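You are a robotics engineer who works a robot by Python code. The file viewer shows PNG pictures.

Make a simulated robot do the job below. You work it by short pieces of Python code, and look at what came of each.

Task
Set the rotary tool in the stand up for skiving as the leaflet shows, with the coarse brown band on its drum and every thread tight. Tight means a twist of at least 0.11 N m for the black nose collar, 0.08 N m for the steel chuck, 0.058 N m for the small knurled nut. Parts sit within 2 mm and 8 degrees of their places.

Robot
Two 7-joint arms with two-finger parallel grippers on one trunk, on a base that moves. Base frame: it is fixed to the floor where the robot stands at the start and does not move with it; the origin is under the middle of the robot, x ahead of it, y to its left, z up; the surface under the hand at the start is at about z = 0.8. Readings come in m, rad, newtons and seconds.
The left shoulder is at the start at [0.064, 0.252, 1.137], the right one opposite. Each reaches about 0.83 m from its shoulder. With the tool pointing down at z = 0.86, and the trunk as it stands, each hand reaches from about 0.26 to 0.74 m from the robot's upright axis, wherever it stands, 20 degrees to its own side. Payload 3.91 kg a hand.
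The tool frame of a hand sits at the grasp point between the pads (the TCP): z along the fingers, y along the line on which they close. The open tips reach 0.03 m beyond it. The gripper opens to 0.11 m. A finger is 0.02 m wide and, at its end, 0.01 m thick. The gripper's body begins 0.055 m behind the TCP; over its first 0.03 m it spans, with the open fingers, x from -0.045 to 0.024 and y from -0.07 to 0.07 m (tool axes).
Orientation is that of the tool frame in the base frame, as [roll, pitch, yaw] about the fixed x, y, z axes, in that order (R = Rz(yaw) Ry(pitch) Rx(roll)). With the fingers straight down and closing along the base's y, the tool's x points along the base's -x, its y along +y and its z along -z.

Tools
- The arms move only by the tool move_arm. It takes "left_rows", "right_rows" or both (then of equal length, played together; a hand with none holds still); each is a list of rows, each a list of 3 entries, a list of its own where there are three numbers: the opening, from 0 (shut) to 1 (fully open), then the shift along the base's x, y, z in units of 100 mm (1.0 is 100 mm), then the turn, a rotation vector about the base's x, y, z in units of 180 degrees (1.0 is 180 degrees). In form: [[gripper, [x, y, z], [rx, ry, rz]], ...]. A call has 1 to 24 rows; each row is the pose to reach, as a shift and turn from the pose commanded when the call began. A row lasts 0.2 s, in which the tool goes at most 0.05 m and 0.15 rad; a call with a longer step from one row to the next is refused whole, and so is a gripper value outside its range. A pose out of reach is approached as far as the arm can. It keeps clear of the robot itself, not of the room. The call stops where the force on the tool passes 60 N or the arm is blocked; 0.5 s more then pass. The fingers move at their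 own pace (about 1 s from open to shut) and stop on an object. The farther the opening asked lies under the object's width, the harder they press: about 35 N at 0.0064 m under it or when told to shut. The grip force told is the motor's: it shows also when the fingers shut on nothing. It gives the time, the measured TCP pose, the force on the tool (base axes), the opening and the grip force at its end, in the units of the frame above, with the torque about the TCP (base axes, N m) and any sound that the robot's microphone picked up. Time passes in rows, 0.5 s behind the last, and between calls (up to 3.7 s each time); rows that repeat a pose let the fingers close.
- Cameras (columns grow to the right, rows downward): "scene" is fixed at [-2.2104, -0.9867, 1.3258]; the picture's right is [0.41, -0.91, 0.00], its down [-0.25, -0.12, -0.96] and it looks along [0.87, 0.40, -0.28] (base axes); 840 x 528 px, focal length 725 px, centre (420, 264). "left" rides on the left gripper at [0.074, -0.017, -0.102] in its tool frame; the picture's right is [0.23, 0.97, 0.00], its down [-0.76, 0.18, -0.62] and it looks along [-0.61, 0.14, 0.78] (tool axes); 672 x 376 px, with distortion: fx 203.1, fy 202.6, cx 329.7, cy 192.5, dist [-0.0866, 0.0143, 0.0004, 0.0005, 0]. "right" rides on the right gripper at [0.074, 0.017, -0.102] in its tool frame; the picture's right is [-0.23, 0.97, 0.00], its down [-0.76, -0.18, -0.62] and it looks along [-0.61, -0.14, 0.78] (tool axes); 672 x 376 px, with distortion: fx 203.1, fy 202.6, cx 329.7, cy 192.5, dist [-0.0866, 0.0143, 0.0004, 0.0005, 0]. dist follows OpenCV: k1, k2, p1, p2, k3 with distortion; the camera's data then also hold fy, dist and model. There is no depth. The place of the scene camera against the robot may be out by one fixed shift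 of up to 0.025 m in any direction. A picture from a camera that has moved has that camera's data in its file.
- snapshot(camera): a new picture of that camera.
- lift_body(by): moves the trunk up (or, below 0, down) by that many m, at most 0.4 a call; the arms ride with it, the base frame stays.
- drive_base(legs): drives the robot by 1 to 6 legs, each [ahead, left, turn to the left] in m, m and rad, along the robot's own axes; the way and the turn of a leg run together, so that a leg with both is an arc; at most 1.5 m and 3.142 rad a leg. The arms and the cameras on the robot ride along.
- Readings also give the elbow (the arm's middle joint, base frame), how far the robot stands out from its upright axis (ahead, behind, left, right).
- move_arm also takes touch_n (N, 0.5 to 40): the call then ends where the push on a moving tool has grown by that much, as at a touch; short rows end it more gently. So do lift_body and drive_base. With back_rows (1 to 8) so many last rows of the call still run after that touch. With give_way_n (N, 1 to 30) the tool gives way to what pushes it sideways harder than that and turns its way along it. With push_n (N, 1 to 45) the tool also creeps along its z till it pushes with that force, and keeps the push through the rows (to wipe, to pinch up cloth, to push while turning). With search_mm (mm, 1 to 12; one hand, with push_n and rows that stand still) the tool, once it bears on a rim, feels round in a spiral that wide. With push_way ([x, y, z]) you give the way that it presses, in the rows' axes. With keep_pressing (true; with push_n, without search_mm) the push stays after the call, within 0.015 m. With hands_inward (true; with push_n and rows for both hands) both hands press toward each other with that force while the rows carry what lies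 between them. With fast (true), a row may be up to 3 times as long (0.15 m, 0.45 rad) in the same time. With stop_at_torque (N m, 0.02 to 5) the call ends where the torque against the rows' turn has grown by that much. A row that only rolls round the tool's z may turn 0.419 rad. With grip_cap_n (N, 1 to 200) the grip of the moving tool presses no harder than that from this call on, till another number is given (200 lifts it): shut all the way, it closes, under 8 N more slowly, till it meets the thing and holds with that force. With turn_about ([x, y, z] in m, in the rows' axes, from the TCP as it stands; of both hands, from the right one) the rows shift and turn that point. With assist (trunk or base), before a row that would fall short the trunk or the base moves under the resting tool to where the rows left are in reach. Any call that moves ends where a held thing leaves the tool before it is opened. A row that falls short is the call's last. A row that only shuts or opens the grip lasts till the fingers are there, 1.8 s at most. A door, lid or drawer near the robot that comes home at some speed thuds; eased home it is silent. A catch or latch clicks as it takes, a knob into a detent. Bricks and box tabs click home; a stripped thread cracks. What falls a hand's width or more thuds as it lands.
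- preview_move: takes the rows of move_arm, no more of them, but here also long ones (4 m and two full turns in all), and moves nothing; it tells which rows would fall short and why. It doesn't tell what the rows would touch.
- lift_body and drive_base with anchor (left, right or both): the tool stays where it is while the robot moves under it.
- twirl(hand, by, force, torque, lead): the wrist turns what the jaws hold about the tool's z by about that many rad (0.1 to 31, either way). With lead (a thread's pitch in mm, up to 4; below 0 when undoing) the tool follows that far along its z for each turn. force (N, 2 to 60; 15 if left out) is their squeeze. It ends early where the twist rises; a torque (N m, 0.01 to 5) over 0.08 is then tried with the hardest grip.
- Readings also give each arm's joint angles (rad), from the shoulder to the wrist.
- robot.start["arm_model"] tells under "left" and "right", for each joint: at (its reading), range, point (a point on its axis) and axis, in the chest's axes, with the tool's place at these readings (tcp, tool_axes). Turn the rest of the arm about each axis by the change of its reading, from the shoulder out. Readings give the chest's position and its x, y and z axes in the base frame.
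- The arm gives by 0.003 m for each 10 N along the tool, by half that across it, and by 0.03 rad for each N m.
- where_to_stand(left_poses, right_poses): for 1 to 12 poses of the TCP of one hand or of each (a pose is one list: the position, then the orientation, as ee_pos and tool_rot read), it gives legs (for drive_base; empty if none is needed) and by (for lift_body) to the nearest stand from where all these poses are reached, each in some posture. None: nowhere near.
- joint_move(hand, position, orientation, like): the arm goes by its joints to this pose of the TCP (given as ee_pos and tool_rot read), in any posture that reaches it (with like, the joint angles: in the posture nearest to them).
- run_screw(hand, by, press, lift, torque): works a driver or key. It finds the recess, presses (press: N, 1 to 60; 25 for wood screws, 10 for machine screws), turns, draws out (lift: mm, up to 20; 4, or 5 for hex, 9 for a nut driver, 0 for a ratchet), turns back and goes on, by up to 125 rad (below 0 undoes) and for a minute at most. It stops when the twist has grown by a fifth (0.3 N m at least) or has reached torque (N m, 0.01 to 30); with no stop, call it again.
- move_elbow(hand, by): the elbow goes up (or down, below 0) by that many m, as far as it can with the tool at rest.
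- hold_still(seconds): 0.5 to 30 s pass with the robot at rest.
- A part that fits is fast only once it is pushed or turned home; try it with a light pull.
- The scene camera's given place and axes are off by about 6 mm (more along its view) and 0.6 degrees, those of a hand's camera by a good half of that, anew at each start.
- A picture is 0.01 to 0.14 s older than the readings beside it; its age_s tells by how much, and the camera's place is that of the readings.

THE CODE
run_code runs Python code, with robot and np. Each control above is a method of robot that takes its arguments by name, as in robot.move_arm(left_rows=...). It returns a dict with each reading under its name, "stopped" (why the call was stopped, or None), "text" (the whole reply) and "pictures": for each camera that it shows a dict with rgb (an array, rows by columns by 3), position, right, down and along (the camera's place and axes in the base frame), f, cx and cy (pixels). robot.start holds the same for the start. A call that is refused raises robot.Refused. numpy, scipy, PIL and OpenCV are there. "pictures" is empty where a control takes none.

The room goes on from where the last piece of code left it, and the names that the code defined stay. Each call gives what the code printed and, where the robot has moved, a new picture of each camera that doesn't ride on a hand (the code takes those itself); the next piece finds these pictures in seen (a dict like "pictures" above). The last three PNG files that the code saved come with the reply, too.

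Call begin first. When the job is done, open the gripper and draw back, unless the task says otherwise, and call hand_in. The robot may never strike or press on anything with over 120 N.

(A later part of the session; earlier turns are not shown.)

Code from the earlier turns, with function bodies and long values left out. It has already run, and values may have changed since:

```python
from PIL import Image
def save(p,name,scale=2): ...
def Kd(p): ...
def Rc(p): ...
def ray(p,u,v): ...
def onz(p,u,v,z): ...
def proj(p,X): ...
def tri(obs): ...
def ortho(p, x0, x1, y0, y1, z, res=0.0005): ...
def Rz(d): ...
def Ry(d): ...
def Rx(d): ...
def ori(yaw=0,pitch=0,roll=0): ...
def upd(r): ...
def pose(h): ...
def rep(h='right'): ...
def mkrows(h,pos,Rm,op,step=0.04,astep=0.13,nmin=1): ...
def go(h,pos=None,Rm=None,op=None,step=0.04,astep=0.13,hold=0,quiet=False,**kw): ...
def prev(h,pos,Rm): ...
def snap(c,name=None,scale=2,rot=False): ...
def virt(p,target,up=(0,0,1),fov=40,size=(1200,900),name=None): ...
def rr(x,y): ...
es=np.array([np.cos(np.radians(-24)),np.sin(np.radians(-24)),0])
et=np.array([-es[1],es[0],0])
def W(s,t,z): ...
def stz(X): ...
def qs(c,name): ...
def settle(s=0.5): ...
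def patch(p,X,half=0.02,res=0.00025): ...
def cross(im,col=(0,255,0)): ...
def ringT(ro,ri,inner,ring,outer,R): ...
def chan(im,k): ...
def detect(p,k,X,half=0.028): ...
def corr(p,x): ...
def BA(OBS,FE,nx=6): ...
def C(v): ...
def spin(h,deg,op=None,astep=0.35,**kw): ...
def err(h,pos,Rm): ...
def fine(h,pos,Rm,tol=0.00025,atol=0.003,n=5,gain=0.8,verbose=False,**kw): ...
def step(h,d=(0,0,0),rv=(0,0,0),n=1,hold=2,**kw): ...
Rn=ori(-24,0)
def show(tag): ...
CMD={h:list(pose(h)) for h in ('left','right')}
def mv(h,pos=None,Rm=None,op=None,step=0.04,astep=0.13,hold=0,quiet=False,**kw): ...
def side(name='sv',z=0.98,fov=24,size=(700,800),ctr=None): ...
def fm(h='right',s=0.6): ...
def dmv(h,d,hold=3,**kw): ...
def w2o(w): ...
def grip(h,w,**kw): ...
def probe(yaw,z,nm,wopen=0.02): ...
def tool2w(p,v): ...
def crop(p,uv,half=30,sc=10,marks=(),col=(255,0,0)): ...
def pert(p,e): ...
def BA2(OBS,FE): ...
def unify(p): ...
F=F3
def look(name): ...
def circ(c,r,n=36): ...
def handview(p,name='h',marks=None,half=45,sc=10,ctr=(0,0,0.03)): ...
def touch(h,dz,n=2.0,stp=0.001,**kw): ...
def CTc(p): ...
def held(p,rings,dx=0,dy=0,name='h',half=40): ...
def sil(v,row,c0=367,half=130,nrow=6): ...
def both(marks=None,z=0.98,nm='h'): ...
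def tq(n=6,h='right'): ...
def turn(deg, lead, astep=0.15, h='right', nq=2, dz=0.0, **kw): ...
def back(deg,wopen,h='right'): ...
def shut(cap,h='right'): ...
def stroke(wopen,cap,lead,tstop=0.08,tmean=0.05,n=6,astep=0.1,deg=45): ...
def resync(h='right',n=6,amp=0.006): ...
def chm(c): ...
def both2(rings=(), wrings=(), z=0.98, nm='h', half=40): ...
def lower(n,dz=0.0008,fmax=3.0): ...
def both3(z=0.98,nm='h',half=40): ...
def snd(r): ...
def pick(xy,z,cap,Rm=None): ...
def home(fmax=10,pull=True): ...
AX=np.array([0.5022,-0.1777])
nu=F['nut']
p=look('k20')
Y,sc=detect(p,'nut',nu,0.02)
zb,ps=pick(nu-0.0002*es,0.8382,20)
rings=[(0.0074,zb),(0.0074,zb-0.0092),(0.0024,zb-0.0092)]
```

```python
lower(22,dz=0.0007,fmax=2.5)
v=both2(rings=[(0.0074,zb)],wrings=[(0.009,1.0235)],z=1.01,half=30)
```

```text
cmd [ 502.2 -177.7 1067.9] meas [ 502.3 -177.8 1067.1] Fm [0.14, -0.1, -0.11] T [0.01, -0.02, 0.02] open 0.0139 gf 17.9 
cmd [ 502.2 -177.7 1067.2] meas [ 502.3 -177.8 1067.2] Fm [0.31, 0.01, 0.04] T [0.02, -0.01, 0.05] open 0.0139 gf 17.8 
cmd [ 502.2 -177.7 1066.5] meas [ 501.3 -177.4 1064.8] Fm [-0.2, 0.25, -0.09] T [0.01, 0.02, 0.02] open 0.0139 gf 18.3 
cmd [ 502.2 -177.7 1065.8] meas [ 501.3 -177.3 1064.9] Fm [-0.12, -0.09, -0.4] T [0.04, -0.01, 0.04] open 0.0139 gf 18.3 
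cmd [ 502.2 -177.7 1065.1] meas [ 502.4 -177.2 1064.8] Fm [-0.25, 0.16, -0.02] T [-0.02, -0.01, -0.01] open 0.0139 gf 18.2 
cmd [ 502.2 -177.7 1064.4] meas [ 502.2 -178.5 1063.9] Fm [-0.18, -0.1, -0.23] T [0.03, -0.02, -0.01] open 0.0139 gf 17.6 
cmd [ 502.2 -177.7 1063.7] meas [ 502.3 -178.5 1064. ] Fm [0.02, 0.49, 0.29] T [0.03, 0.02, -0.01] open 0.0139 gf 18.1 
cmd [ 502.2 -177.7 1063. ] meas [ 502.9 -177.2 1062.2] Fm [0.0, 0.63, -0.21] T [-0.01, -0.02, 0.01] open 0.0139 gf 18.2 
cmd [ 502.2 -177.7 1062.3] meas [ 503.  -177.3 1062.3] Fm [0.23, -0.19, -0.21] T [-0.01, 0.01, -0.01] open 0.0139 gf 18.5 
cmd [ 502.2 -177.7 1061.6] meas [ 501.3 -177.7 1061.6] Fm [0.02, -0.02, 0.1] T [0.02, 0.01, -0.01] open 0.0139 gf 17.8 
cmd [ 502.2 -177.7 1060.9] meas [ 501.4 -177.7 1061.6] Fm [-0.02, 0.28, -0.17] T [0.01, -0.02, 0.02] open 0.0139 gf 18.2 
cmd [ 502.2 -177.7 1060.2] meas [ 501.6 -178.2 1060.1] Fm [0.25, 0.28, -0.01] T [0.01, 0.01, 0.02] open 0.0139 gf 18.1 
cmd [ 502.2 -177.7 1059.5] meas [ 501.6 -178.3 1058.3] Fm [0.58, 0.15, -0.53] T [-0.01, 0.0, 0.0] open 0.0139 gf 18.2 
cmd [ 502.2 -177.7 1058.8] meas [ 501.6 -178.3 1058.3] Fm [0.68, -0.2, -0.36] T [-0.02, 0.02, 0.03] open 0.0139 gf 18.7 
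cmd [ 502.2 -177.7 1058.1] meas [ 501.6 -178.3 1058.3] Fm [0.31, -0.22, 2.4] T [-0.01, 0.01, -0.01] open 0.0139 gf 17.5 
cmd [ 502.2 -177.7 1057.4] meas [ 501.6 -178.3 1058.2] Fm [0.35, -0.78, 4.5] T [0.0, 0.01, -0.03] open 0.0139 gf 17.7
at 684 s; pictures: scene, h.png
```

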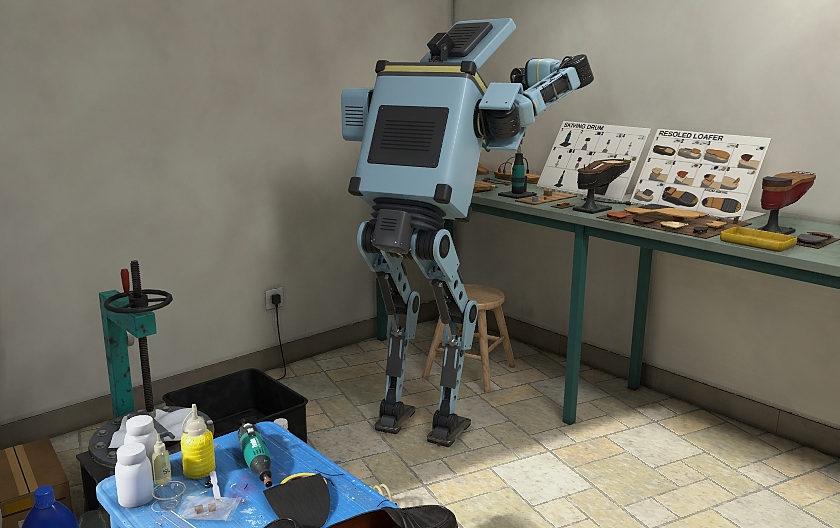

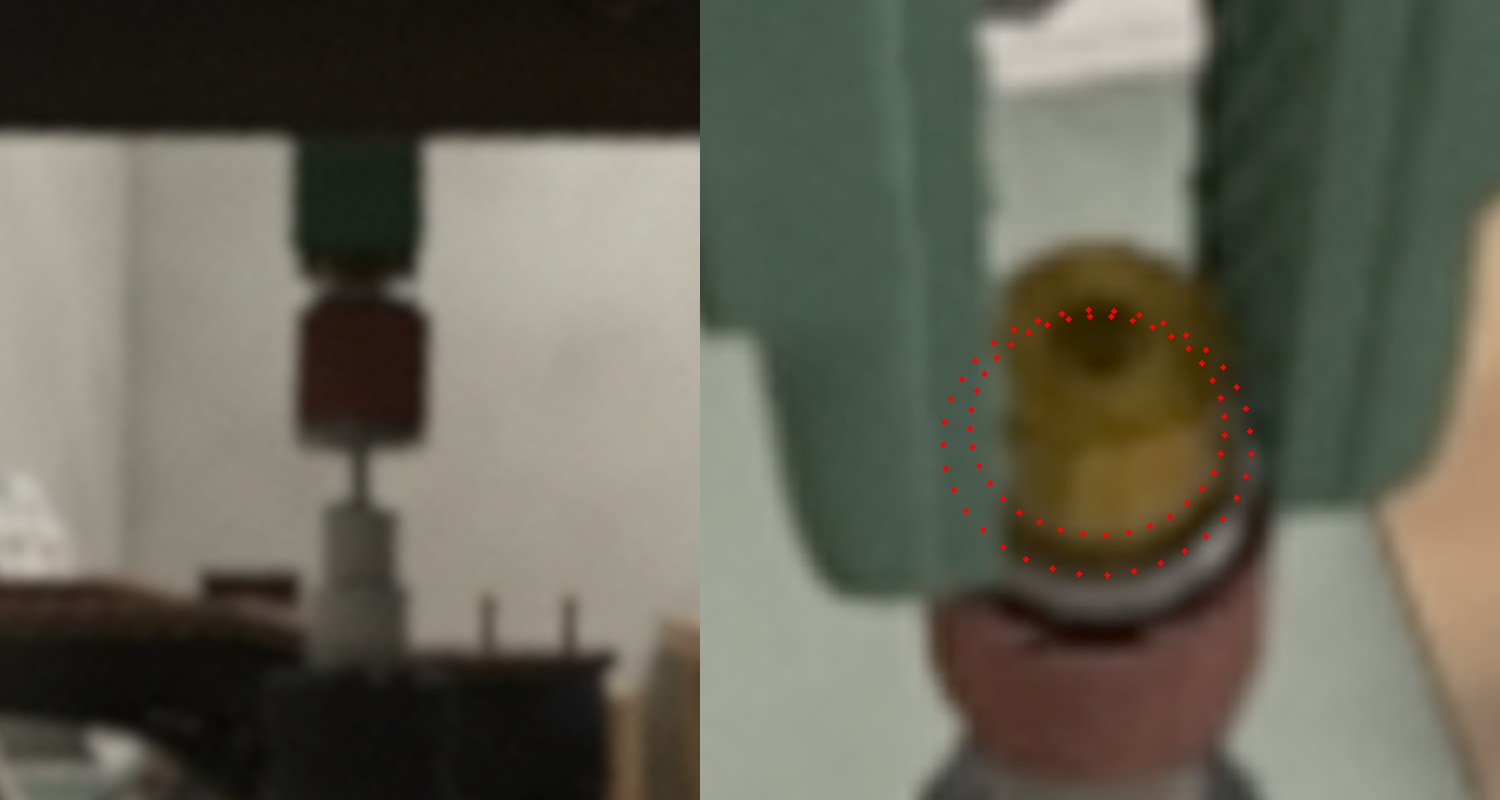

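```python
for i in range(5):
    r,T,Fm=turn(45,0.7,astep=0.1,stop_at_torque=0.06)
    if r['stopped'] or np.abs(Fm).max()>10 or T[2]>0.045: break
else:
    dmv('right',(0,0,0.0015)); dmv('right',(0,0,0.001)); dmv('right',(0,0,0.001)); dmv('right',(0,0,-0.002))
v=both3(z=1.01,half=30)
```

```text
turned 45.0 cmdz 1057.3 meas [ 501.2 -178.5 1058.2] F [ 0.4 -1.2  4.3] T [-0.035 -0.005 -0.025] 0.01 j7 -0.944 open 0.0139 gf 18.1  
turned 45.0 cmdz 1057.2 meas [ 501.2 -178.4 1058.1] F [-2.1 -2.1  4. ] T [-0.03   0.005  0.   ] 0.01 j7 -0.173 open 0.0139 gf 18.1  
turned 45.0 cmdz 1057.1 meas [ 501.5 -176.8 1059. ] F [-2.  -2.1  4.6] T [-0.04   0.015 -0.005] -0.01 j7 0.618 open 0.0139 gf 18.2  
turned 45.0 cmdz 1057.0 meas [ 501.5 -176.4 1058.9] F [-1.9 -2.4  3.7] T [-0.045  0.02  -0.01 ] 0.02 j7 1.396 open 0.0139 gf 17.6  
turned 45.0 cmdz 1056.9 meas [ 501.6 -176.5 1058.8] F [-0.4  1.   3.5] T [0.025 0.005 0.02 ] -0.02 j7 2.196 open 0.0139 gf 17.4  
cmd [ 502.2 -177.7 1058.4] meas [ 501.7 -176.5 1058.8] Fm [-1.03, 2.24, -0.24] T [0.04, -0.01, 0.03] open 0.0139 gf 17.8 
cmd [ 502.2 -177.7 1059.4] meas [ 501.7 -176.6 1058.8] Fm [-0.99, 2.7, -2.08] T [0.1, -0.04, 0.03] open 0.0139 gf 18.1 
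cmd [ 502.2 -177.7 1060.4] meas [ 501.7 -176.6 1058.8] Fm [-1.45, 3.28, -4.41] T [0.09, 0.01, 0.04] open 0.0139 gf 18.2 
cmd [ 502.2 -177.7 1058.4] meas [ 501.8 -176.5 1058.8] Fm [-3.0, 1.72, 0.01] T [0.05, 0.07, -0.02] open 0.0139 gf 18.1
at 702 s; pictures: scene, h.png
```

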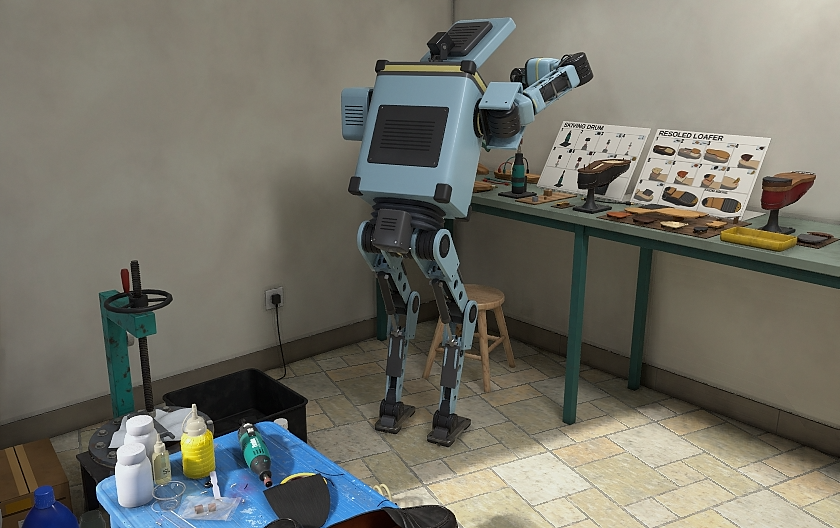

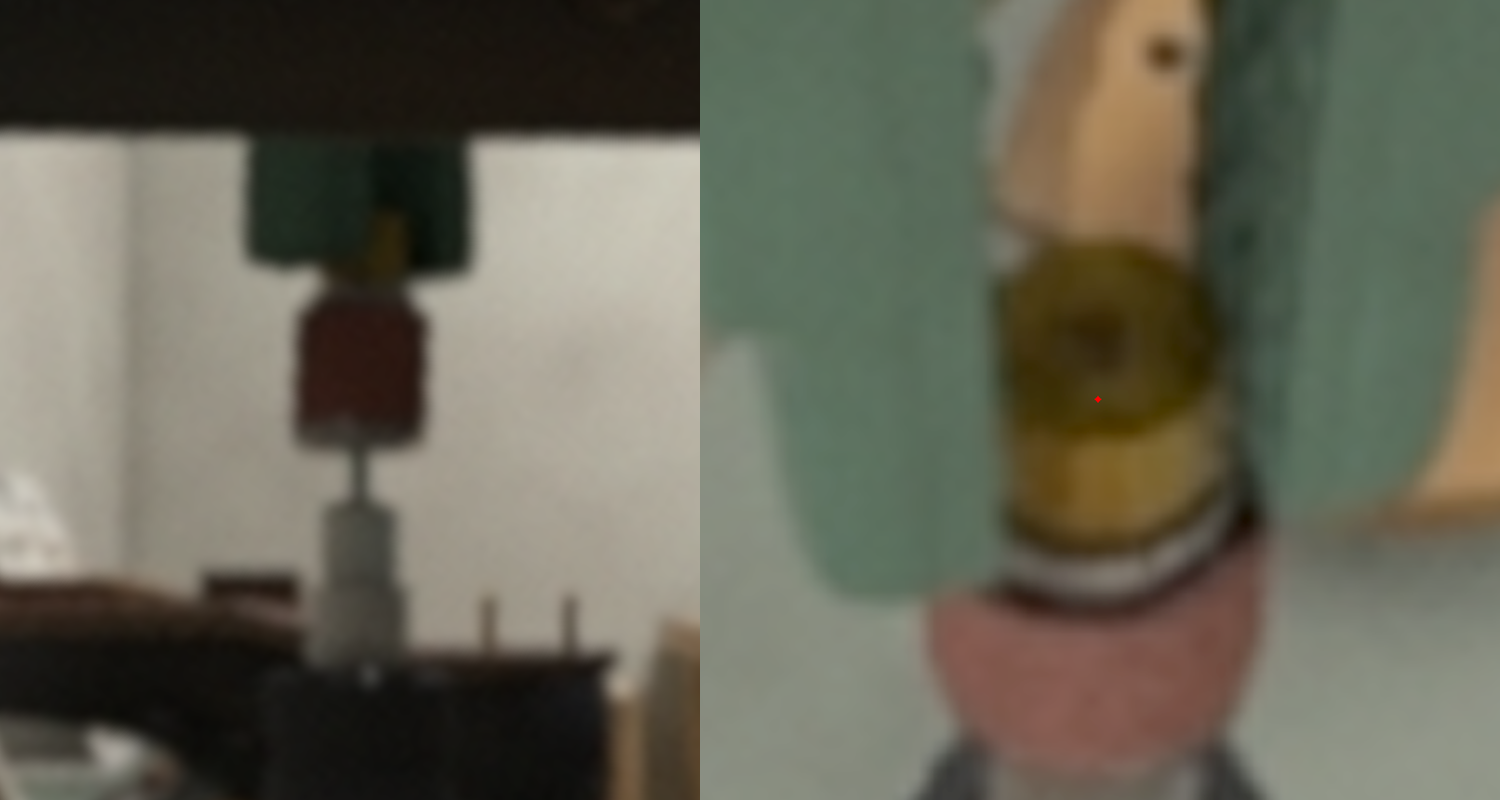

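```python
dmv('right',(-0.0003,0,0))
for k in range(3):
    if stroke(0.023,14,0.7,tstop=0.045,tmean=0.04): break
v=both3(z=1.01,half=30)
```

```text
cmd [ 501.9 -177.7 1058.4] meas [ 501.7 -176.6 1058.8] Fm [-1.28, 2.86, -0.5] T [0.06, 0.03, -0.01] open 0.0139 gf 18.0 
shut: open 0.0136 gf 13.5 F [-0.12  0.17  0.56] j7 -2.361 meas [ 503.2 -177.3 1058.4]
turned 45.0 cmdz 1058.3 meas [ 503.3 -177.3 1058.3] F [ 0.3  0.  -0. ] T [-0.015  0.01   0.005] -0.01 j7 -1.588 open 0.0136 gf 13.7  
turned 45.0 cmdz 1058.2 meas [ 503.4 -177.4 1058.2] F [ 0.1  0.2 -0. ] T [-0.01  -0.015 -0.005] 0.0 j7 -0.812 open 0.0136 gf 13.7  
turned 45.0 cmdz 1058.2 meas [ 503.3 -177.4 1058.1] F [-0.2  0.2 -0.2] T [0.025 0.01  0.015] -0.03 j7 -0.045 open 0.0135 gf 12.6  
turned 45.0 cmdz 1058.1 meas [ 503.2 -177.3 1058. ] F [-0.  -0.1  0.1] T [0.02  0.    0.025] -0.01 j7 0.719 open 0.0135 gf 13.4  
turned 45.0 cmdz 1058.0 meas [ 503.2 -177.4 1057.9] F [-0.2 -0.4 -0.3] T [-0.005  0.05  -0.01 ] 0.05 j7 1.464 open 0.0135 gf 12.7  
turned 45.0 cmdz 1057.9 meas [ 503.3 -177.4 1057.9] F [-0.6 -0.1 -0. ] T [0.015 0.02  0.   ] -0.01 j7 2.264 open 0.0135 gf 12.7  
shut: open 0.0142 gf 12.5 F [-0.23 -0.31  0.01] j7 -2.363 meas [ 502.3 -177.7 1056.7]
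turned 45.0 cmdz 1057.8 meas [ 502.3 -177.8 1056.6] F [ 0.1 -0.3 -0.1] T [-0.02  -0.025 -0.005] 0.0 j7 -1.581 open 0.0142 gf 12.9  
turned 45.0 cmdz 1057.7 meas [ 502.3 -178.  1056.5] F [ 0.1 -0.1  0.1] T [ 0.02   0.01  -0.005] 0.02 j7 -0.812 open 0.0142 gf 13.5  
turned 45.0 cmdz 1057.6 meas [ 502.1 -178.  1056.4] F [-0.2 -0.1  0. ] T [-0.04  -0.005  0.005] -0.02 j7 -0.047 open 0.0142 gf 12.8  
turned 45.0 cmdz 1057.5 meas [ 502.  -178.  1056.3] F [ 0.1 -0.1 -0.2] T [-0.005 -0.01   0.   ] -0.04 j7 0.721 open 0.0142 gf 13.4  
turned 45.0 cmdz 1057.5 meas [ 502.2 -179.2 1056.8] F [-0.1  0.  -0.2] T [ 0.     0.015 -0.015] -0.01 j7 1.477 open 0.0142 gf 12.0  
turned 45.0 cmdz 1057.4 meas [ 502.2 -179.1 1056.7] F [ 0.4 -0.1  0.4] T [ 0.005 -0.015  0.005] 0.02 j7 2.262 open 0.0142 gf 13.2  
shut: open 0.014 gf 13.3 F [ 0.4  -0.15  0.05] j7 -2.365 meas [ 500.6 -176.7 1056.9]
turned 45.0 cmdz 1057.3 meas [ 500.7 -176.5 1056.8] F [-0.2 -0.4 -0.1] T [ 0.005 -0.015  0.01 ] 0.03 j7 -1.585 open 0.014 gf 13.8  
turned 45.0 cmdz 1057.2 meas [ 500.8 -176.5 1056.7] F [ 0.1 -0.1  0. ] T [-0.01  -0.03   0.015] 0.02 j7 -0.815 open 0.014 gf 13.3  
turned 45.0 cmdz 1057.1 meas [ 500.9 -176.6 1056.6] F [0.3 0.2 2.4] T [-0.02  -0.015  0.035] 0.02 j7 -0.045 open 0.014 gf 13.4  
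turned 45.0 cmdz 1057.0 meas [ 501.  -176.6 1056.5] F [ 0.1 -0.1  0.1] T [-0.04  -0.005 -0.02 ] 0.01 j7 0.717 open 0.014 gf 13.5  
turned 45.0 cmdz 1056.9 meas [ 501.  -176.8 1056.5] F [-0.   0.1  0.4] T [-0.03   0.01   0.025] 0.0 j7 1.471 open 0.014 gf 13.5  
turned 45.0 cmdz 1056.8 meas [ 501.2 -176.8 1056.4] F [-1.9 -0.8  0.2] T [-0.01   0.115  0.   ] -0.01 j7 2.267 open 0.014 gf 13.9
at 776 s; pictures: scene, h.png
```

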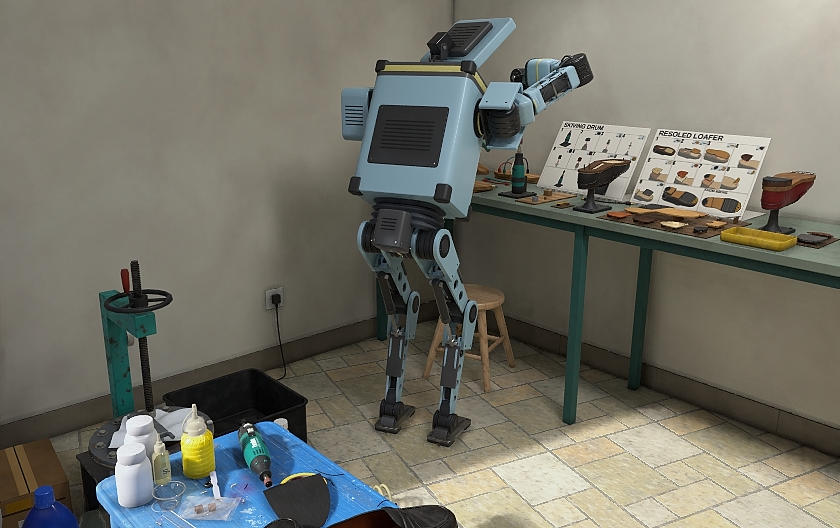

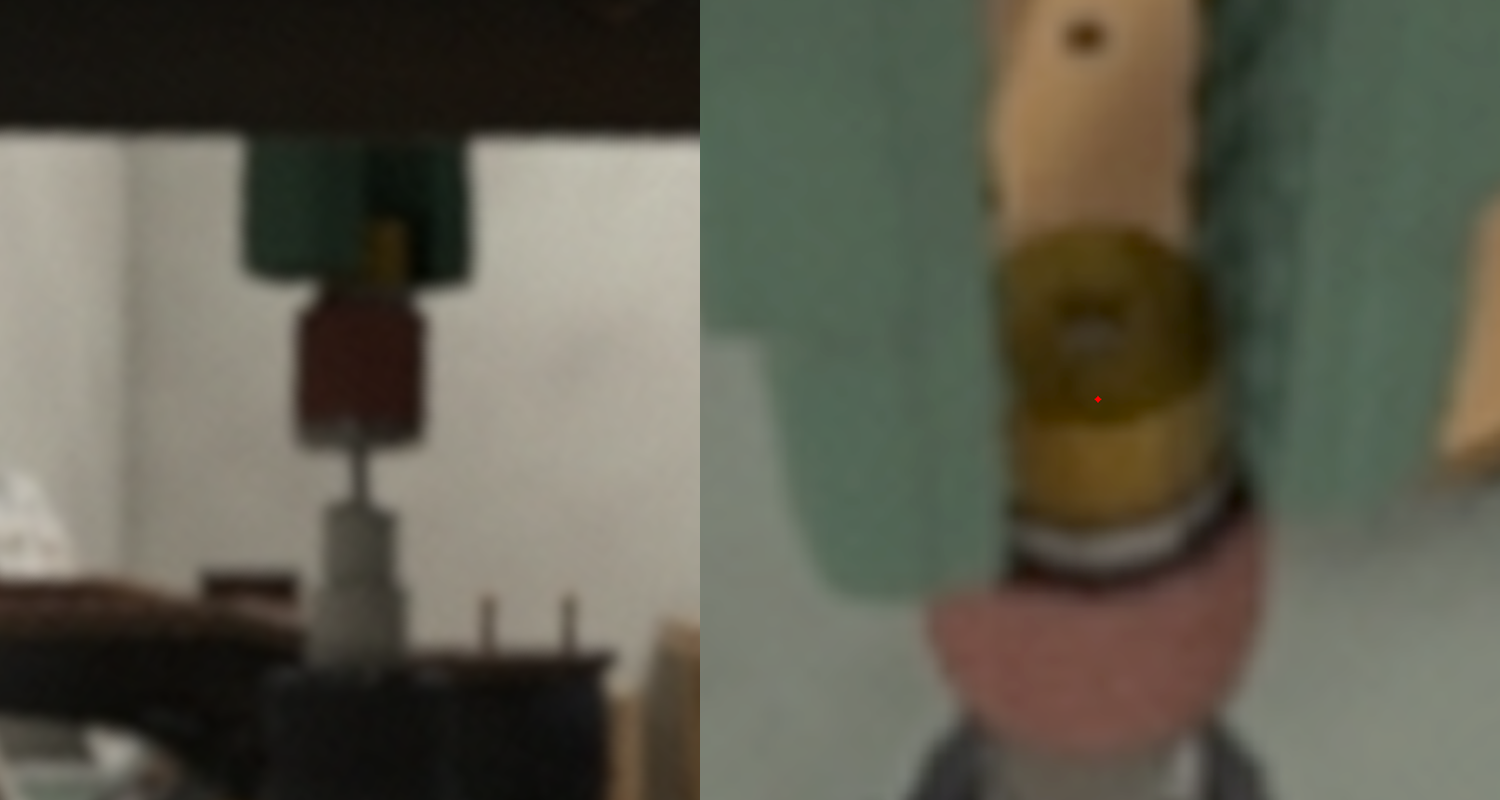

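```python
grip('right',0.023); dmv('right',(0,0,0.0005))
stroke(0.023,14,0.7,tstop=0.04,tmean=0.045,n=14,astep=0.05,deg=15)
v=both3(z=1.01,half=30)
```

```text
cmd [ 501.9 -177.7 1057.3] meas [ 500.9 -176.9 1056.4] Fm [-0.07, -0.13, -0.17] T [0.01, -0.03, 0.0] open 0.0225 gf 0.1 
shut: open 0.0142 gf 11.4 F [0.02 0.18 0.05] j7 -2.365 meas [ 501.6 -177.8 1057.7]
turned 15.0 cmdz 1057.3 meas [ 501.6 -177.7 1057.7] F [0.3 0.1 0.3] T [ 0.01  -0.03  -0.005] 0.01 j7 -2.11 open 0.0142 gf 11.1  
turned 15.0 cmdz 1057.3 meas [ 501.7 -177.7 1057.7] F [-0.2  0.2  0.2] T [0.01  0.01  0.005] 0.02 j7 -1.855 open 0.0142 gf 11.6  
turned 15.0 cmdz 1057.3 meas [ 501.7 -177.7 1057.6] F [ 0.2 -0.   0.1] T [-0.025 -0.025 -0.005] 0.04 j7 -1.593 open 0.0142 gf 11.9  
turned 15.0 cmdz 1057.2 meas [ 501.7 -177.7 1057.6] F [ 0.2 -0.  -0.1] T [-0.02  0.   -0.01] 0.0 j7 -1.333 open 0.0142 gf 12.3  
turned 15.0 cmdz 1057.2 meas [ 501.7 -177.8 1057.6] F [-0.1 -0.2 -0.2] T [-0.015 -0.03   0.   ] 0.0 j7 -1.084 open 0.0142 gf 12.3  
turned 15.0 cmdz 1057.2 meas [ 501.7 -177.8 1057.6] F [0.4 0.2 0.1] T [ 0.03  -0.01  -0.005] 0.02 j7 -0.824 open 0.0142 gf 11.8  
turned 15.0 cmdz 1057.1 meas [ 501.7 -177.8 1057.5] F [-0.2  0.  -0.1] T [ 0.005 -0.015 -0.015] 0.02 j7 -0.567 open 0.0142 gf 11.7  
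turned 15.0 cmdz 1057.1 meas [ 501.7 -177.8 1057.5] F [ 0.  -0.3  0.3] T [-0.005  0.005  0.   ] -0.01 j7 -0.312 open 0.0142 gf 11.7  
turned 15.0 cmdz 1057.1 meas [ 501.7 -177.8 1057.5] F [0.  0.1 0.1] T [ 0.035  0.02  -0.005] 0.03 j7 -0.052 open 0.0142 gf 11.6  
turned 15.0 cmdz 1057.0 meas [ 501.7 -177.9 1057.4] F [ 0.  -0.1  0. ] T [ 0.     0.02  -0.015] 0.0 j7 0.201 open 0.0142 gf 11.7  
turned 15.0 cmdz 1057.0 meas [ 501.7 -177.9 1057.4] F [ 0.1 -0.3  0.4] T [-0.015  0.01  -0.01 ] 0.02 j7 0.459 open 0.0142 gf 11.8  
turned 15.0 cmdz 1057.0 meas [ 501.7 -177.9 1057.4] F [-0.2  0.   0.2] T [0.015 0.01  0.005] -0.02 j7 0.71 open 0.0142 gf 11.5  
turned 15.0 cmdz 1057.0 meas [ 501.7 -177.8 1057.4] F [ 0.1 -0.2 -0.1] T [0.015 0.005 0.005] 0.01 j7 0.967 open 0.0142 gf 11.7  
turned 15.0 cmdz 1056.9 meas [ 501.7 -177.9 1057.3] F [-0.2  0.4  0. ] T [ 0.005  0.005 -0.02 ] 0.03 j7 1.22 open 0.0142 gf 11.5
at 819 s; pictures: scene, h.png
```

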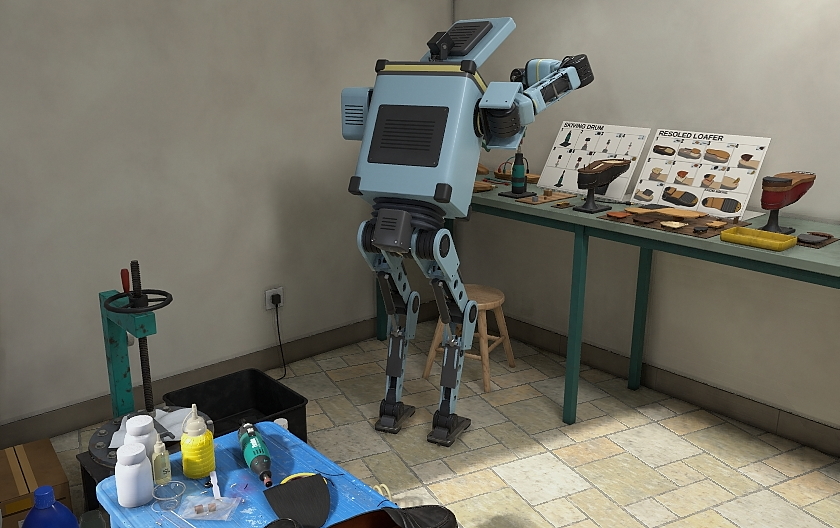

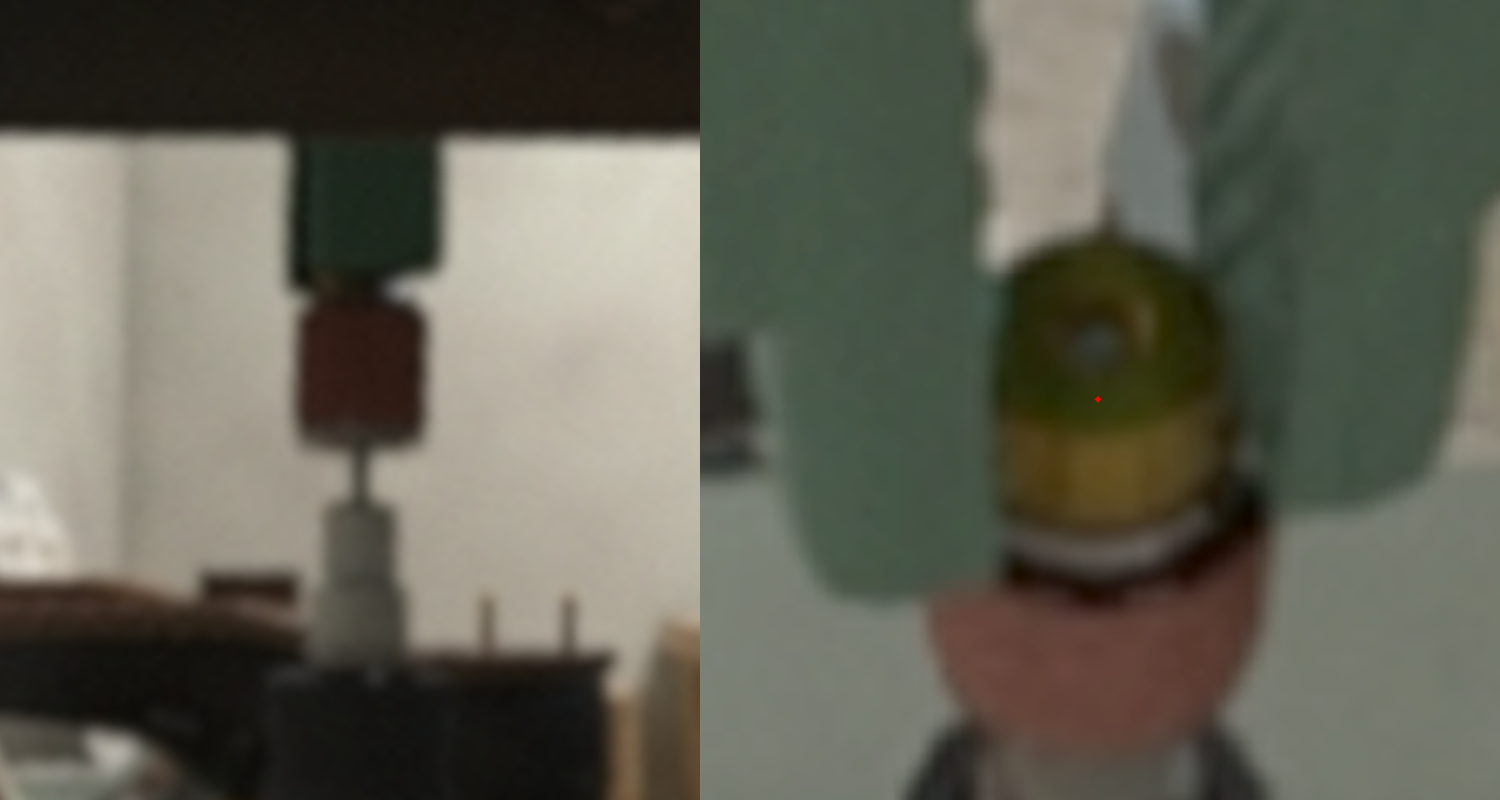

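```python
stroke(0.023,14,0.7,tstop=0.04,tmean=0.045,n=13,astep=0.05,deg=20)
v=both3(z=1.01,half=30)
```

```text
shut: open 0.0143 gf 12.7 F [ 0.03  0.23 -0.01] j7 -2.372 meas [ 501.8 -178.3 1055.9]
turned 20.0 cmdz 1056.9 meas [ 501.9 -178.4 1055.9] F [-1.   0.7 -2.6] T [0.015 0.025 0.   ] 0.02 j7 -2.026 open 0.0143 gf 13.1  
turned 20.0 cmdz 1056.9 meas [ 503.5 -177.1 1056.6] F [-0.8 -0.1 -0.2] T [-0.015  0.025 -0.03 ] 0.02 j7 -1.686 open 0.0139 gf 12.2  
turned 20.0 cmdz 1056.8 meas [ 503.5 -177.3 1056.6] F [-0.9  0.  -0.1] T [ 0.05  0.   -0.03] 0.05 j7 -1.349 open 0.0139 gf 12.5  
turned 20.0 cmdz 1056.8 meas [ 503.  -177.2 1056.6] F [ 0.4 -2.3  0.1] T [-0.03  -0.03  -0.015] 0.08 j7 -1.0 open 0.0139 gf 12.6  
turned 20.0 cmdz 1056.7 meas [ 502.3 -177.8 1056.2] F [ 0.5 -2.2  0.4] T [-0.025 -0.005 -0.015] 0.03 j7 -0.653 open 0.0139 gf 12.4  
turned 20.0 cmdz 1056.7 meas [ 502.3 -178.2 1056.2] F [-0.8  0.6 -0.1] T [-0.005 -0.005  0.015] 0.01 j7 -0.321 open 0.0139 gf 12.2  
turned 20.0 cmdz 1056.7 meas [ 502.1 -178.2 1056.2] F [-0.6  0.5 -0.2] T [-0.015  0.02   0.02 ] 0.04 j7 0.028 open 0.0139 gf 12.1  
turned 5.1 cmdz 1056.6 meas [ 502.1 -177.9 1056.2] F [-0.8  0.1  0.4] T [ 0.025 -0.015 -0.015] -0.01 j7 0.117 open 0.0139 gf 12.2 stopped in row 3 (right hand): the torque grew by the amount asked; the commanded pose is now the measured one
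at 852 s; pictures: scene, h.png
```

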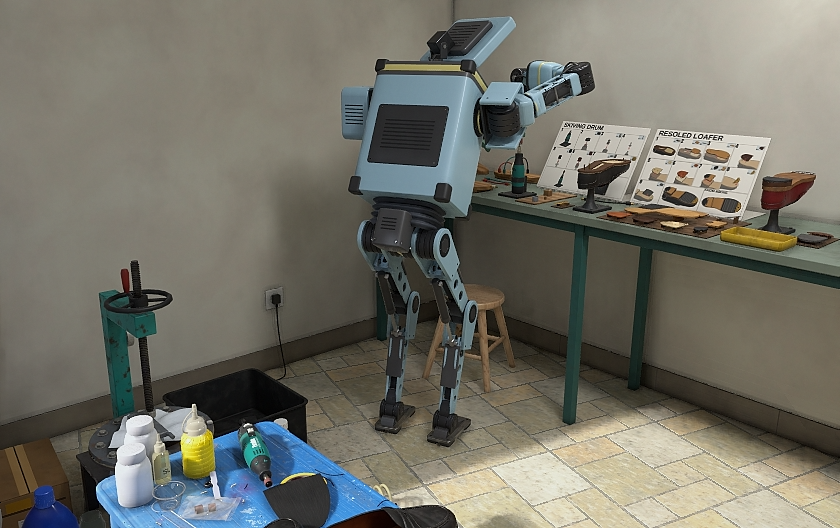

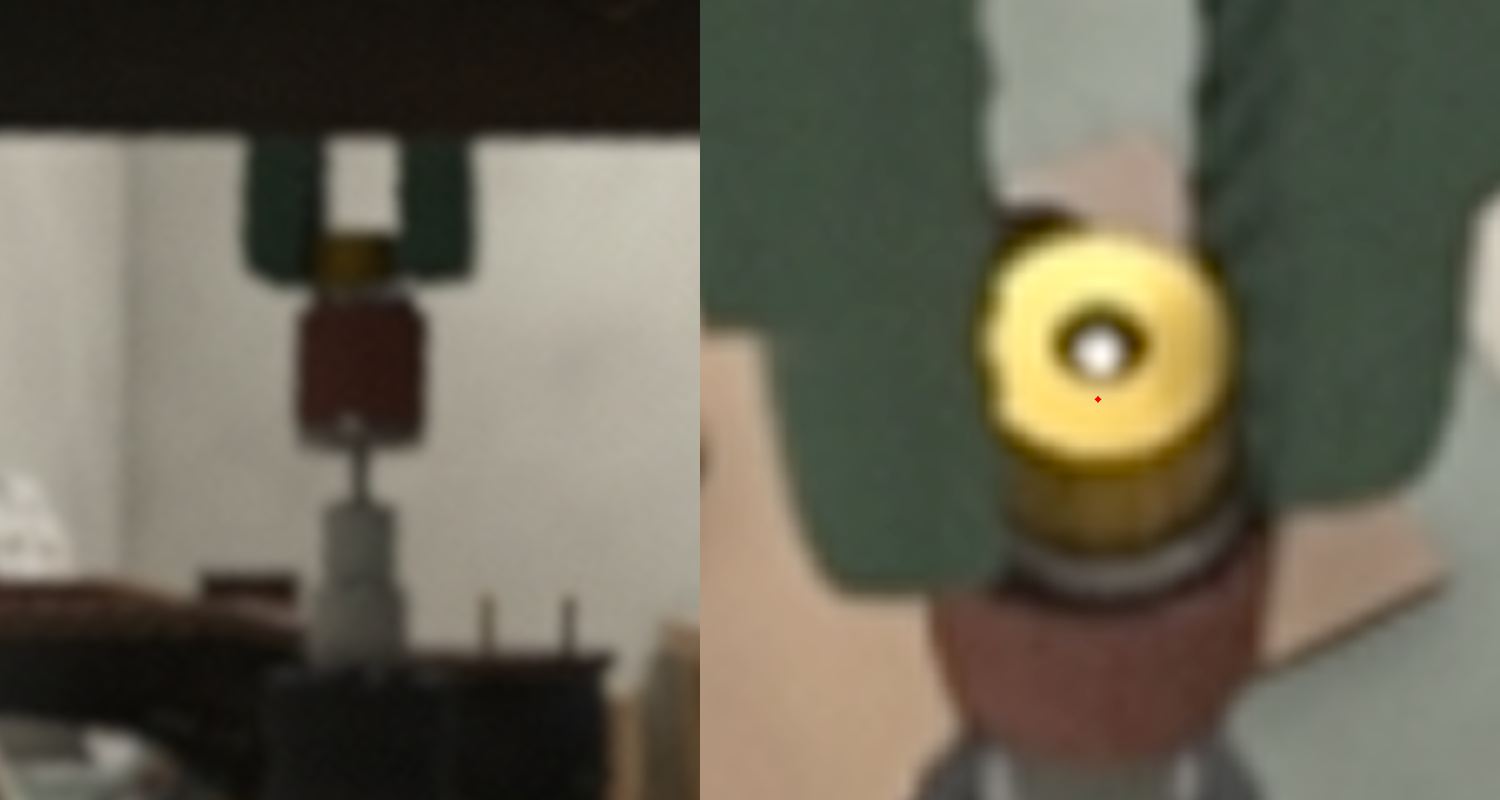

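```python
CMD['right']=list(pose('right'))
shut(28)
print(tq(6))
hist=[]
for i in range(10):
    r,T,Fm=turn(2,0,astep=0.02,nq=6); hist.append((r['right_torque'][2],T[2])); snd(r)
    if T[2]>0.06 or (i>0 and np.mean([h[0] for h in hist[-2:]])>0.09): break
```

```text
shut: open 0.0137 gf 35.0 F [0.07 0.24 2.74] j7 0.117 meas [ 502.  -177.9 1056.2]
(array([-0.0083, -0.015 , -0.02  ]), array([0.1917, 0.0567, 2.5783]))
turned 2.0 cmdz 1056.2 meas [ 501.9 -177.9 1056.2] F [ 0.3 -0.1  2.5] T [ 0.01  -0.018  0.01 ] 0.06 j7 0.143 open 0.0137 gf 35.2  
turned 2.0 cmdz 1056.2 meas [ 501.9 -178.  1056.2] F [0.4 0.  2.8] T [-0.02   0.007  0.013] 0.02 j7 0.182 open 0.0137 gf 34.7  
turned 2.0 cmdz 1056.2 meas [ 501.8 -178.  1056.2] F [ 0.5 -0.2  2.8] T [0.002 0.    0.012] 0.04 j7 0.211 open 0.0137 gf 34.9  
turned 2.0 cmdz 1056.2 meas [ 502.  -178.  1056.2] F [ 0.4 -0.2  3.1] T [-0.002 -0.017  0.002] 0.05 j7 0.248 open 0.0137 gf 34.7  
turned 2.0 cmdz 1056.2 meas [ 501.9 -178.  1056.2] F [ 0.2 -0.3  3.3] T [-0.028 -0.03   0.02 ] 0.03 j7 0.279 open 0.0137 gf 34.6  
turned 2.0 cmdz 1056.2 meas [ 501.9 -177.9 1056.2] F [ 0.4 -0.5  3.3] T [-0.027 -0.028  0.012] 0.04 j7 0.311 open 0.0137 gf 34.9  
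turned 2.0 cmdz 1056.2 meas [ 501.9 -177.9 1056.2] F [ 0.3 -0.5  2.9] T [-0.04  -0.008  0.02 ] 0.04 j7 0.351 open 0.0137 gf 35.1  
turned 2.0 cmdz 1056.2 meas [ 501.8 -177.9 1056.2] F [ 0.5 -0.6  2.7] T [-0.038 -0.018  0.01 ] 0.03 j7 0.382 open 0.0137 gf 35.0  
turned 2.0 cmdz 1056.2 meas [ 501.8 -177.9 1056.2] F [ 0.7 -0.4  2.9] T [-0.008 -0.027  0.02 ] 0.09 j7 0.412 open 0.0137 gf 34.8  
turned 2.0 cmdz 1056.2 meas [ 502.  -177.7 1057.2] F [ 0.8 -0.5  3.1] T [-0.005 -0.037  0.02 ] 0.03 j7 0.45 open 0.0137 gf 35.5
at 894 s; pictures: scene
```

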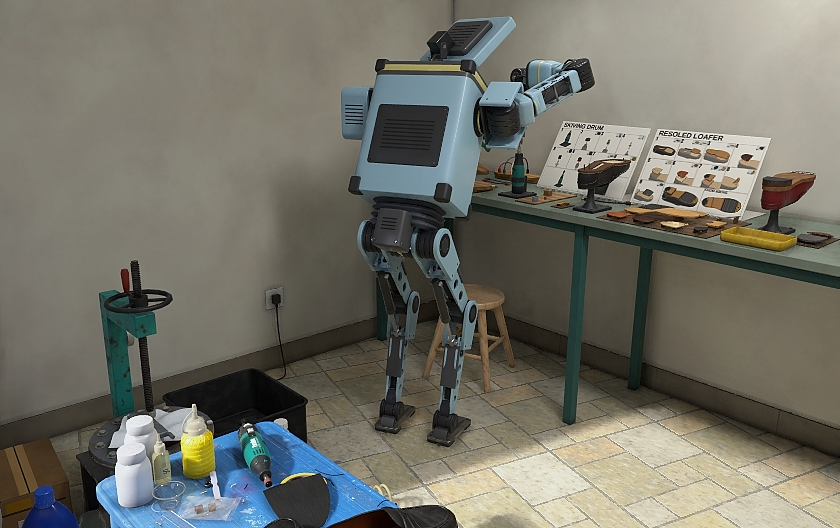

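```python
hist=[]
for i in range(20):
    r,T,Fm=turn(4,0.7,astep=0.035,nq=2); hist.append((r['right_torque'][2],T[2])); snd(r)
    if i>1 and np.mean([h[0] for h in hist[-3:]])>0.085: break
h=np.array(hist); print([np.round(h[i:i+4].mean(0),3) for i in range(0,len(h),4)])
v=both3(z=1.01,half=30)
```

```text
turned 4.0 cmdz 1056.2 meas [ 502.  -177.8 1057.1] F [ 0.7 -0.5  3. ] T [-0.03 -0.01  0.03] 0.06 j7 0.522 open 0.0137 gf 35.0  
turned 4.0 cmdz 1056.2 meas [ 502.  -177.8 1057.1] F [0.6 0.  3.6] T [-0.025 -0.025  0.03 ] 0.06 j7 0.585 open 0.0137 gf 34.8  
turned 4.0 cmdz 1056.2 meas [ 502.  -177.8 1057.1] F [ 0.4 -0.3  3. ] T [-0.035  0.025  0.025] 0.06 j7 0.651 open 0.0137 gf 34.8  
turned 4.0 cmdz 1056.2 meas [ 502.  -177.8 1057.1] F [ 0.6 -0.4  3.3] T [-0.02  -0.005  0.04 ] 0.07 j7 0.717 open 0.0137 gf 35.0  
turned 4.0 cmdz 1056.2 meas [ 501.9 -177.6 1057.1] F [ 0.3 -0.7  3.3] T [-0.025  0.015  0.035] 0.06 j7 0.792 open 0.0137 gf 35.2  
turned 4.0 cmdz 1056.2 meas [ 502.  -177.9 1057.1] F [ 0.5 -0.2  3.2] T [-0.03 -0.02  0.03] 0.13 j7 0.857 open 0.0137 gf 35.0  
[array([0.062, 0.031]), array([0.095, 0.032])]
at 904 s; pictures: scene, h.png
```

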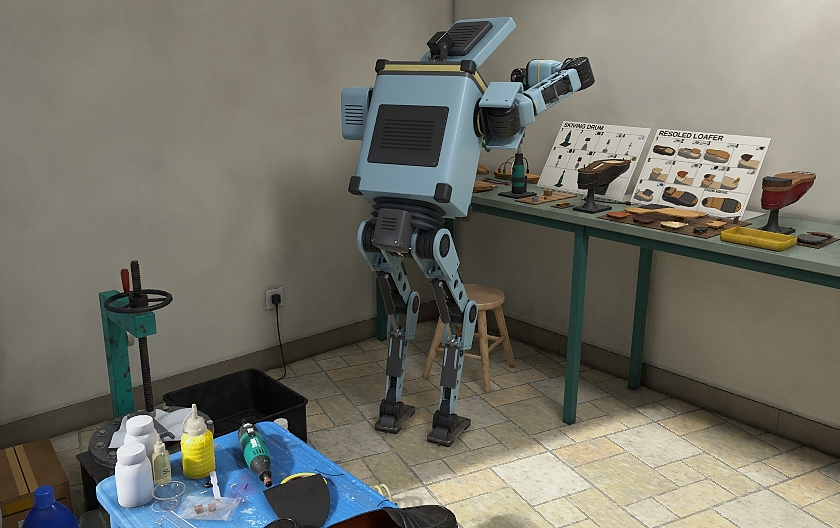

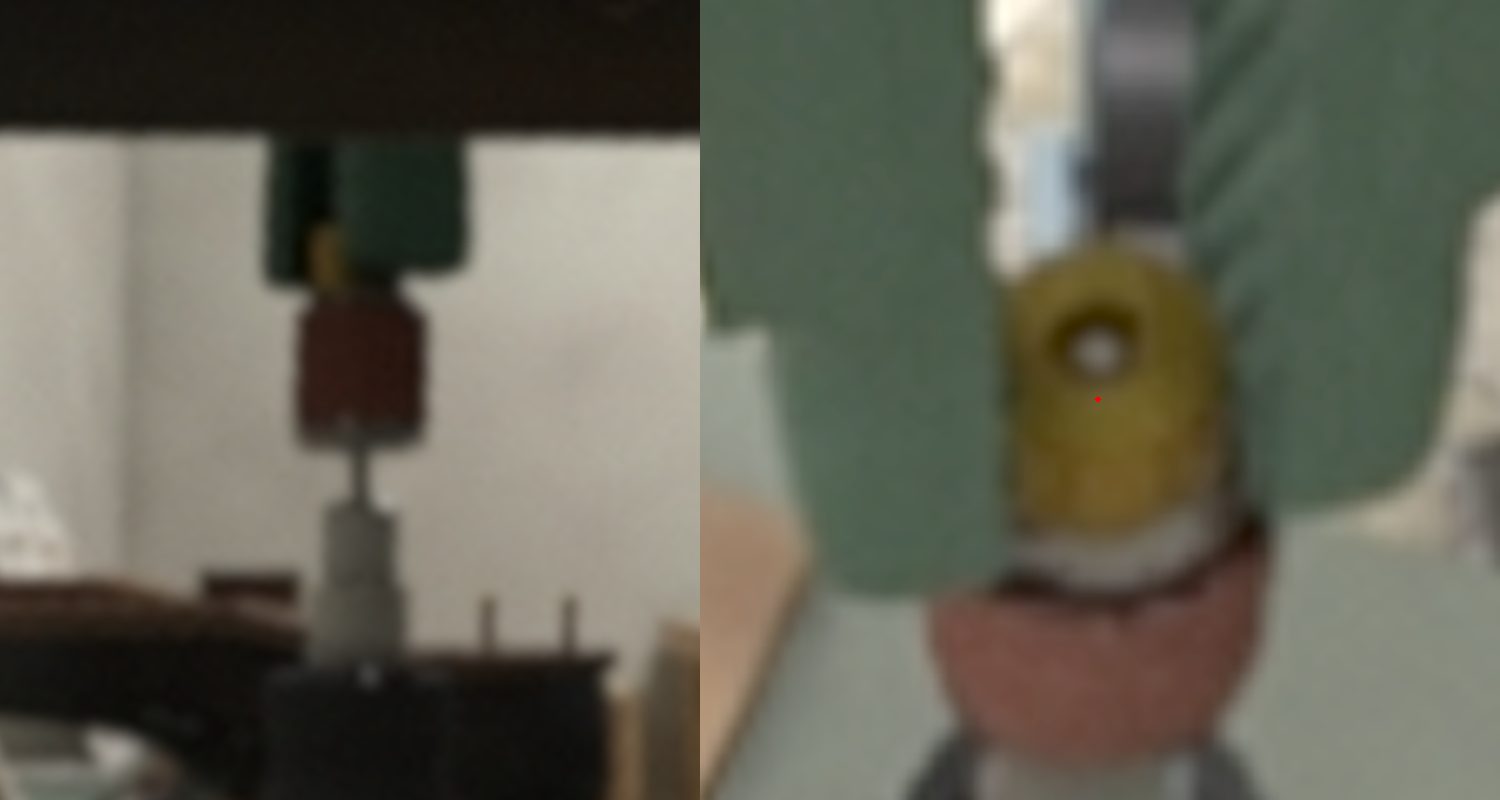

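```python
grip('right',0.023,grip_cap_n=200); dmv('right',(0,0,0.0012))
back(70,0.023); back(70,0.023)
shut(28)
print(tq(10))
v=both3(z=1.01,half=30)
r,T,Fm=turn(27,0.7,astep=0.02,nq=4,stop_at_torque=0.08); snd(r)
```

```text
cmd [ 502.1 -177.9 1057.4] meas [ 501.7 -178.2 1057.9] Fm [-0.14, -0.43, -0.15] T [0.02, -0.02, 0.04] open 0.0232 gf 0.1 
shut: open 0.0136 gf 28.0 F [0.14 0.19 0.37] j7 -1.536 meas [ 502.6 -179.1 1058.3]
(array([-0.045,  0.058,  0.02 ]), array([0.192, 0.394, 0.096]))
turned 25.7 cmdz 1057.3 meas [ 502.5 -179.2 1058.2] F [ 0.2  0.  -0. ] T [-0.018 -0.005 -0.02 ] 0.01 j7 -1.093 open 0.0135 gf 27.6 stopped in row 24 (right hand): the torque grew by the amount asked; the commanded pose is now the measured one 
   >> ['stopped in row 24 (right hand): the torque grew by the amount asked; the commanded pose is now the measured one']
at 927 s; pictures: scene, h.png
```

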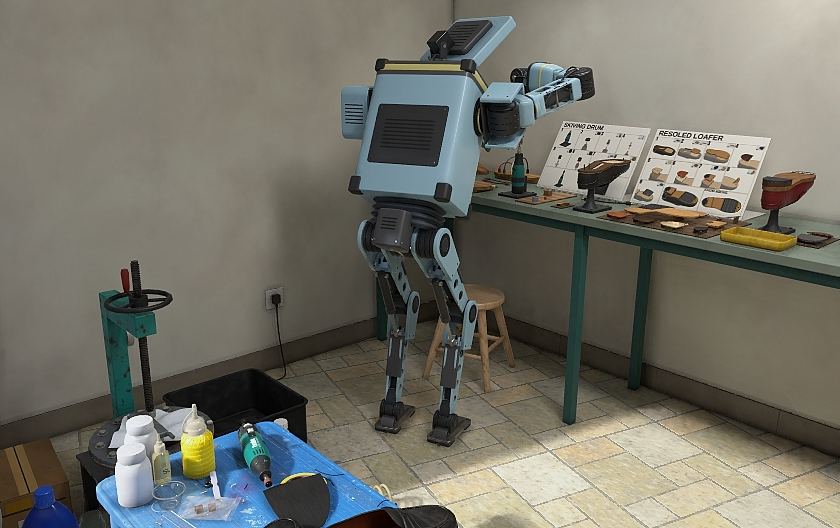

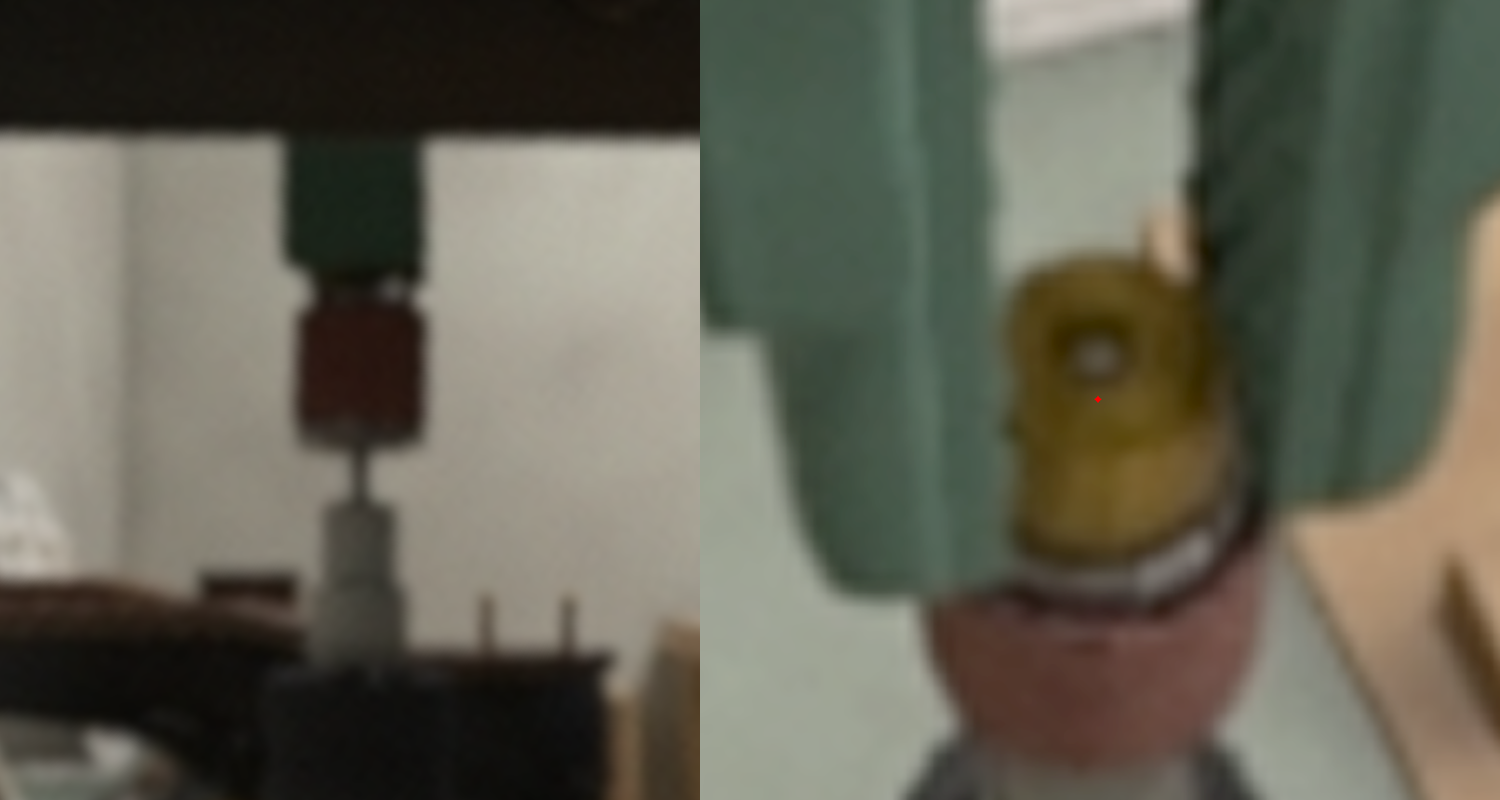

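```python
CMD['right']=list(pose('right'))
hist=[]
for i in range(6):
    r,T,Fm=turn(1.0,0,astep=0.02,nq=5); hist.append((r['right_torque'][2],T[2])); snd(r)
print(np.array(hist)[1:].mean(0))
```

```text
turned 1.0 cmdz 1058.2 meas [ 502.5 -179.2 1058.2] F [0.1 0.1 0.1] T [-0.008  0.002  0.006] 0.06 j7 -1.077 open 0.0135 gf 28.5  
turned 1.0 cmdz 1058.2 meas [ 502.5 -179.2 1058.2] F [ 0.1 -0.1 -0. ] T [-0.008  0.008  0.024] 0.07 j7 -1.061 open 0.0135 gf 27.0  
turned 1.0 cmdz 1058.2 meas [ 502.5 -179.2 1058.2] F [-0.1 -0.1  0.2] T [0.002 0.008 0.018] 0.09 j7 -1.044 open 0.0135 gf 27.5  
turned 1.0 cmdz 1058.2 meas [ 502.5 -179.2 1058.2] F [-0.  -0.1  0.2] T [0.    0.01  0.022] 0.09 j7 -1.028 open 0.0135 gf 27.6  
turned 1.0 cmdz 1058.2 meas [ 502.5 -179.2 1058.2] F [-0.  -0.  -0.1] T [-0.006  0.004  0.04 ] 0.07 j7 -1.012 open 0.0135 gf 27.6  
turned 1.0 cmdz 1058.2 meas [ 502.5 -179.2 1058.2] F [-0.1  0.1  0. ] T [0.002 0.002 0.028] 0.09 j7 -0.991 open 0.0135 gf 27.8  
[0.082  0.0264]
at 945 s; pictures: scene
```

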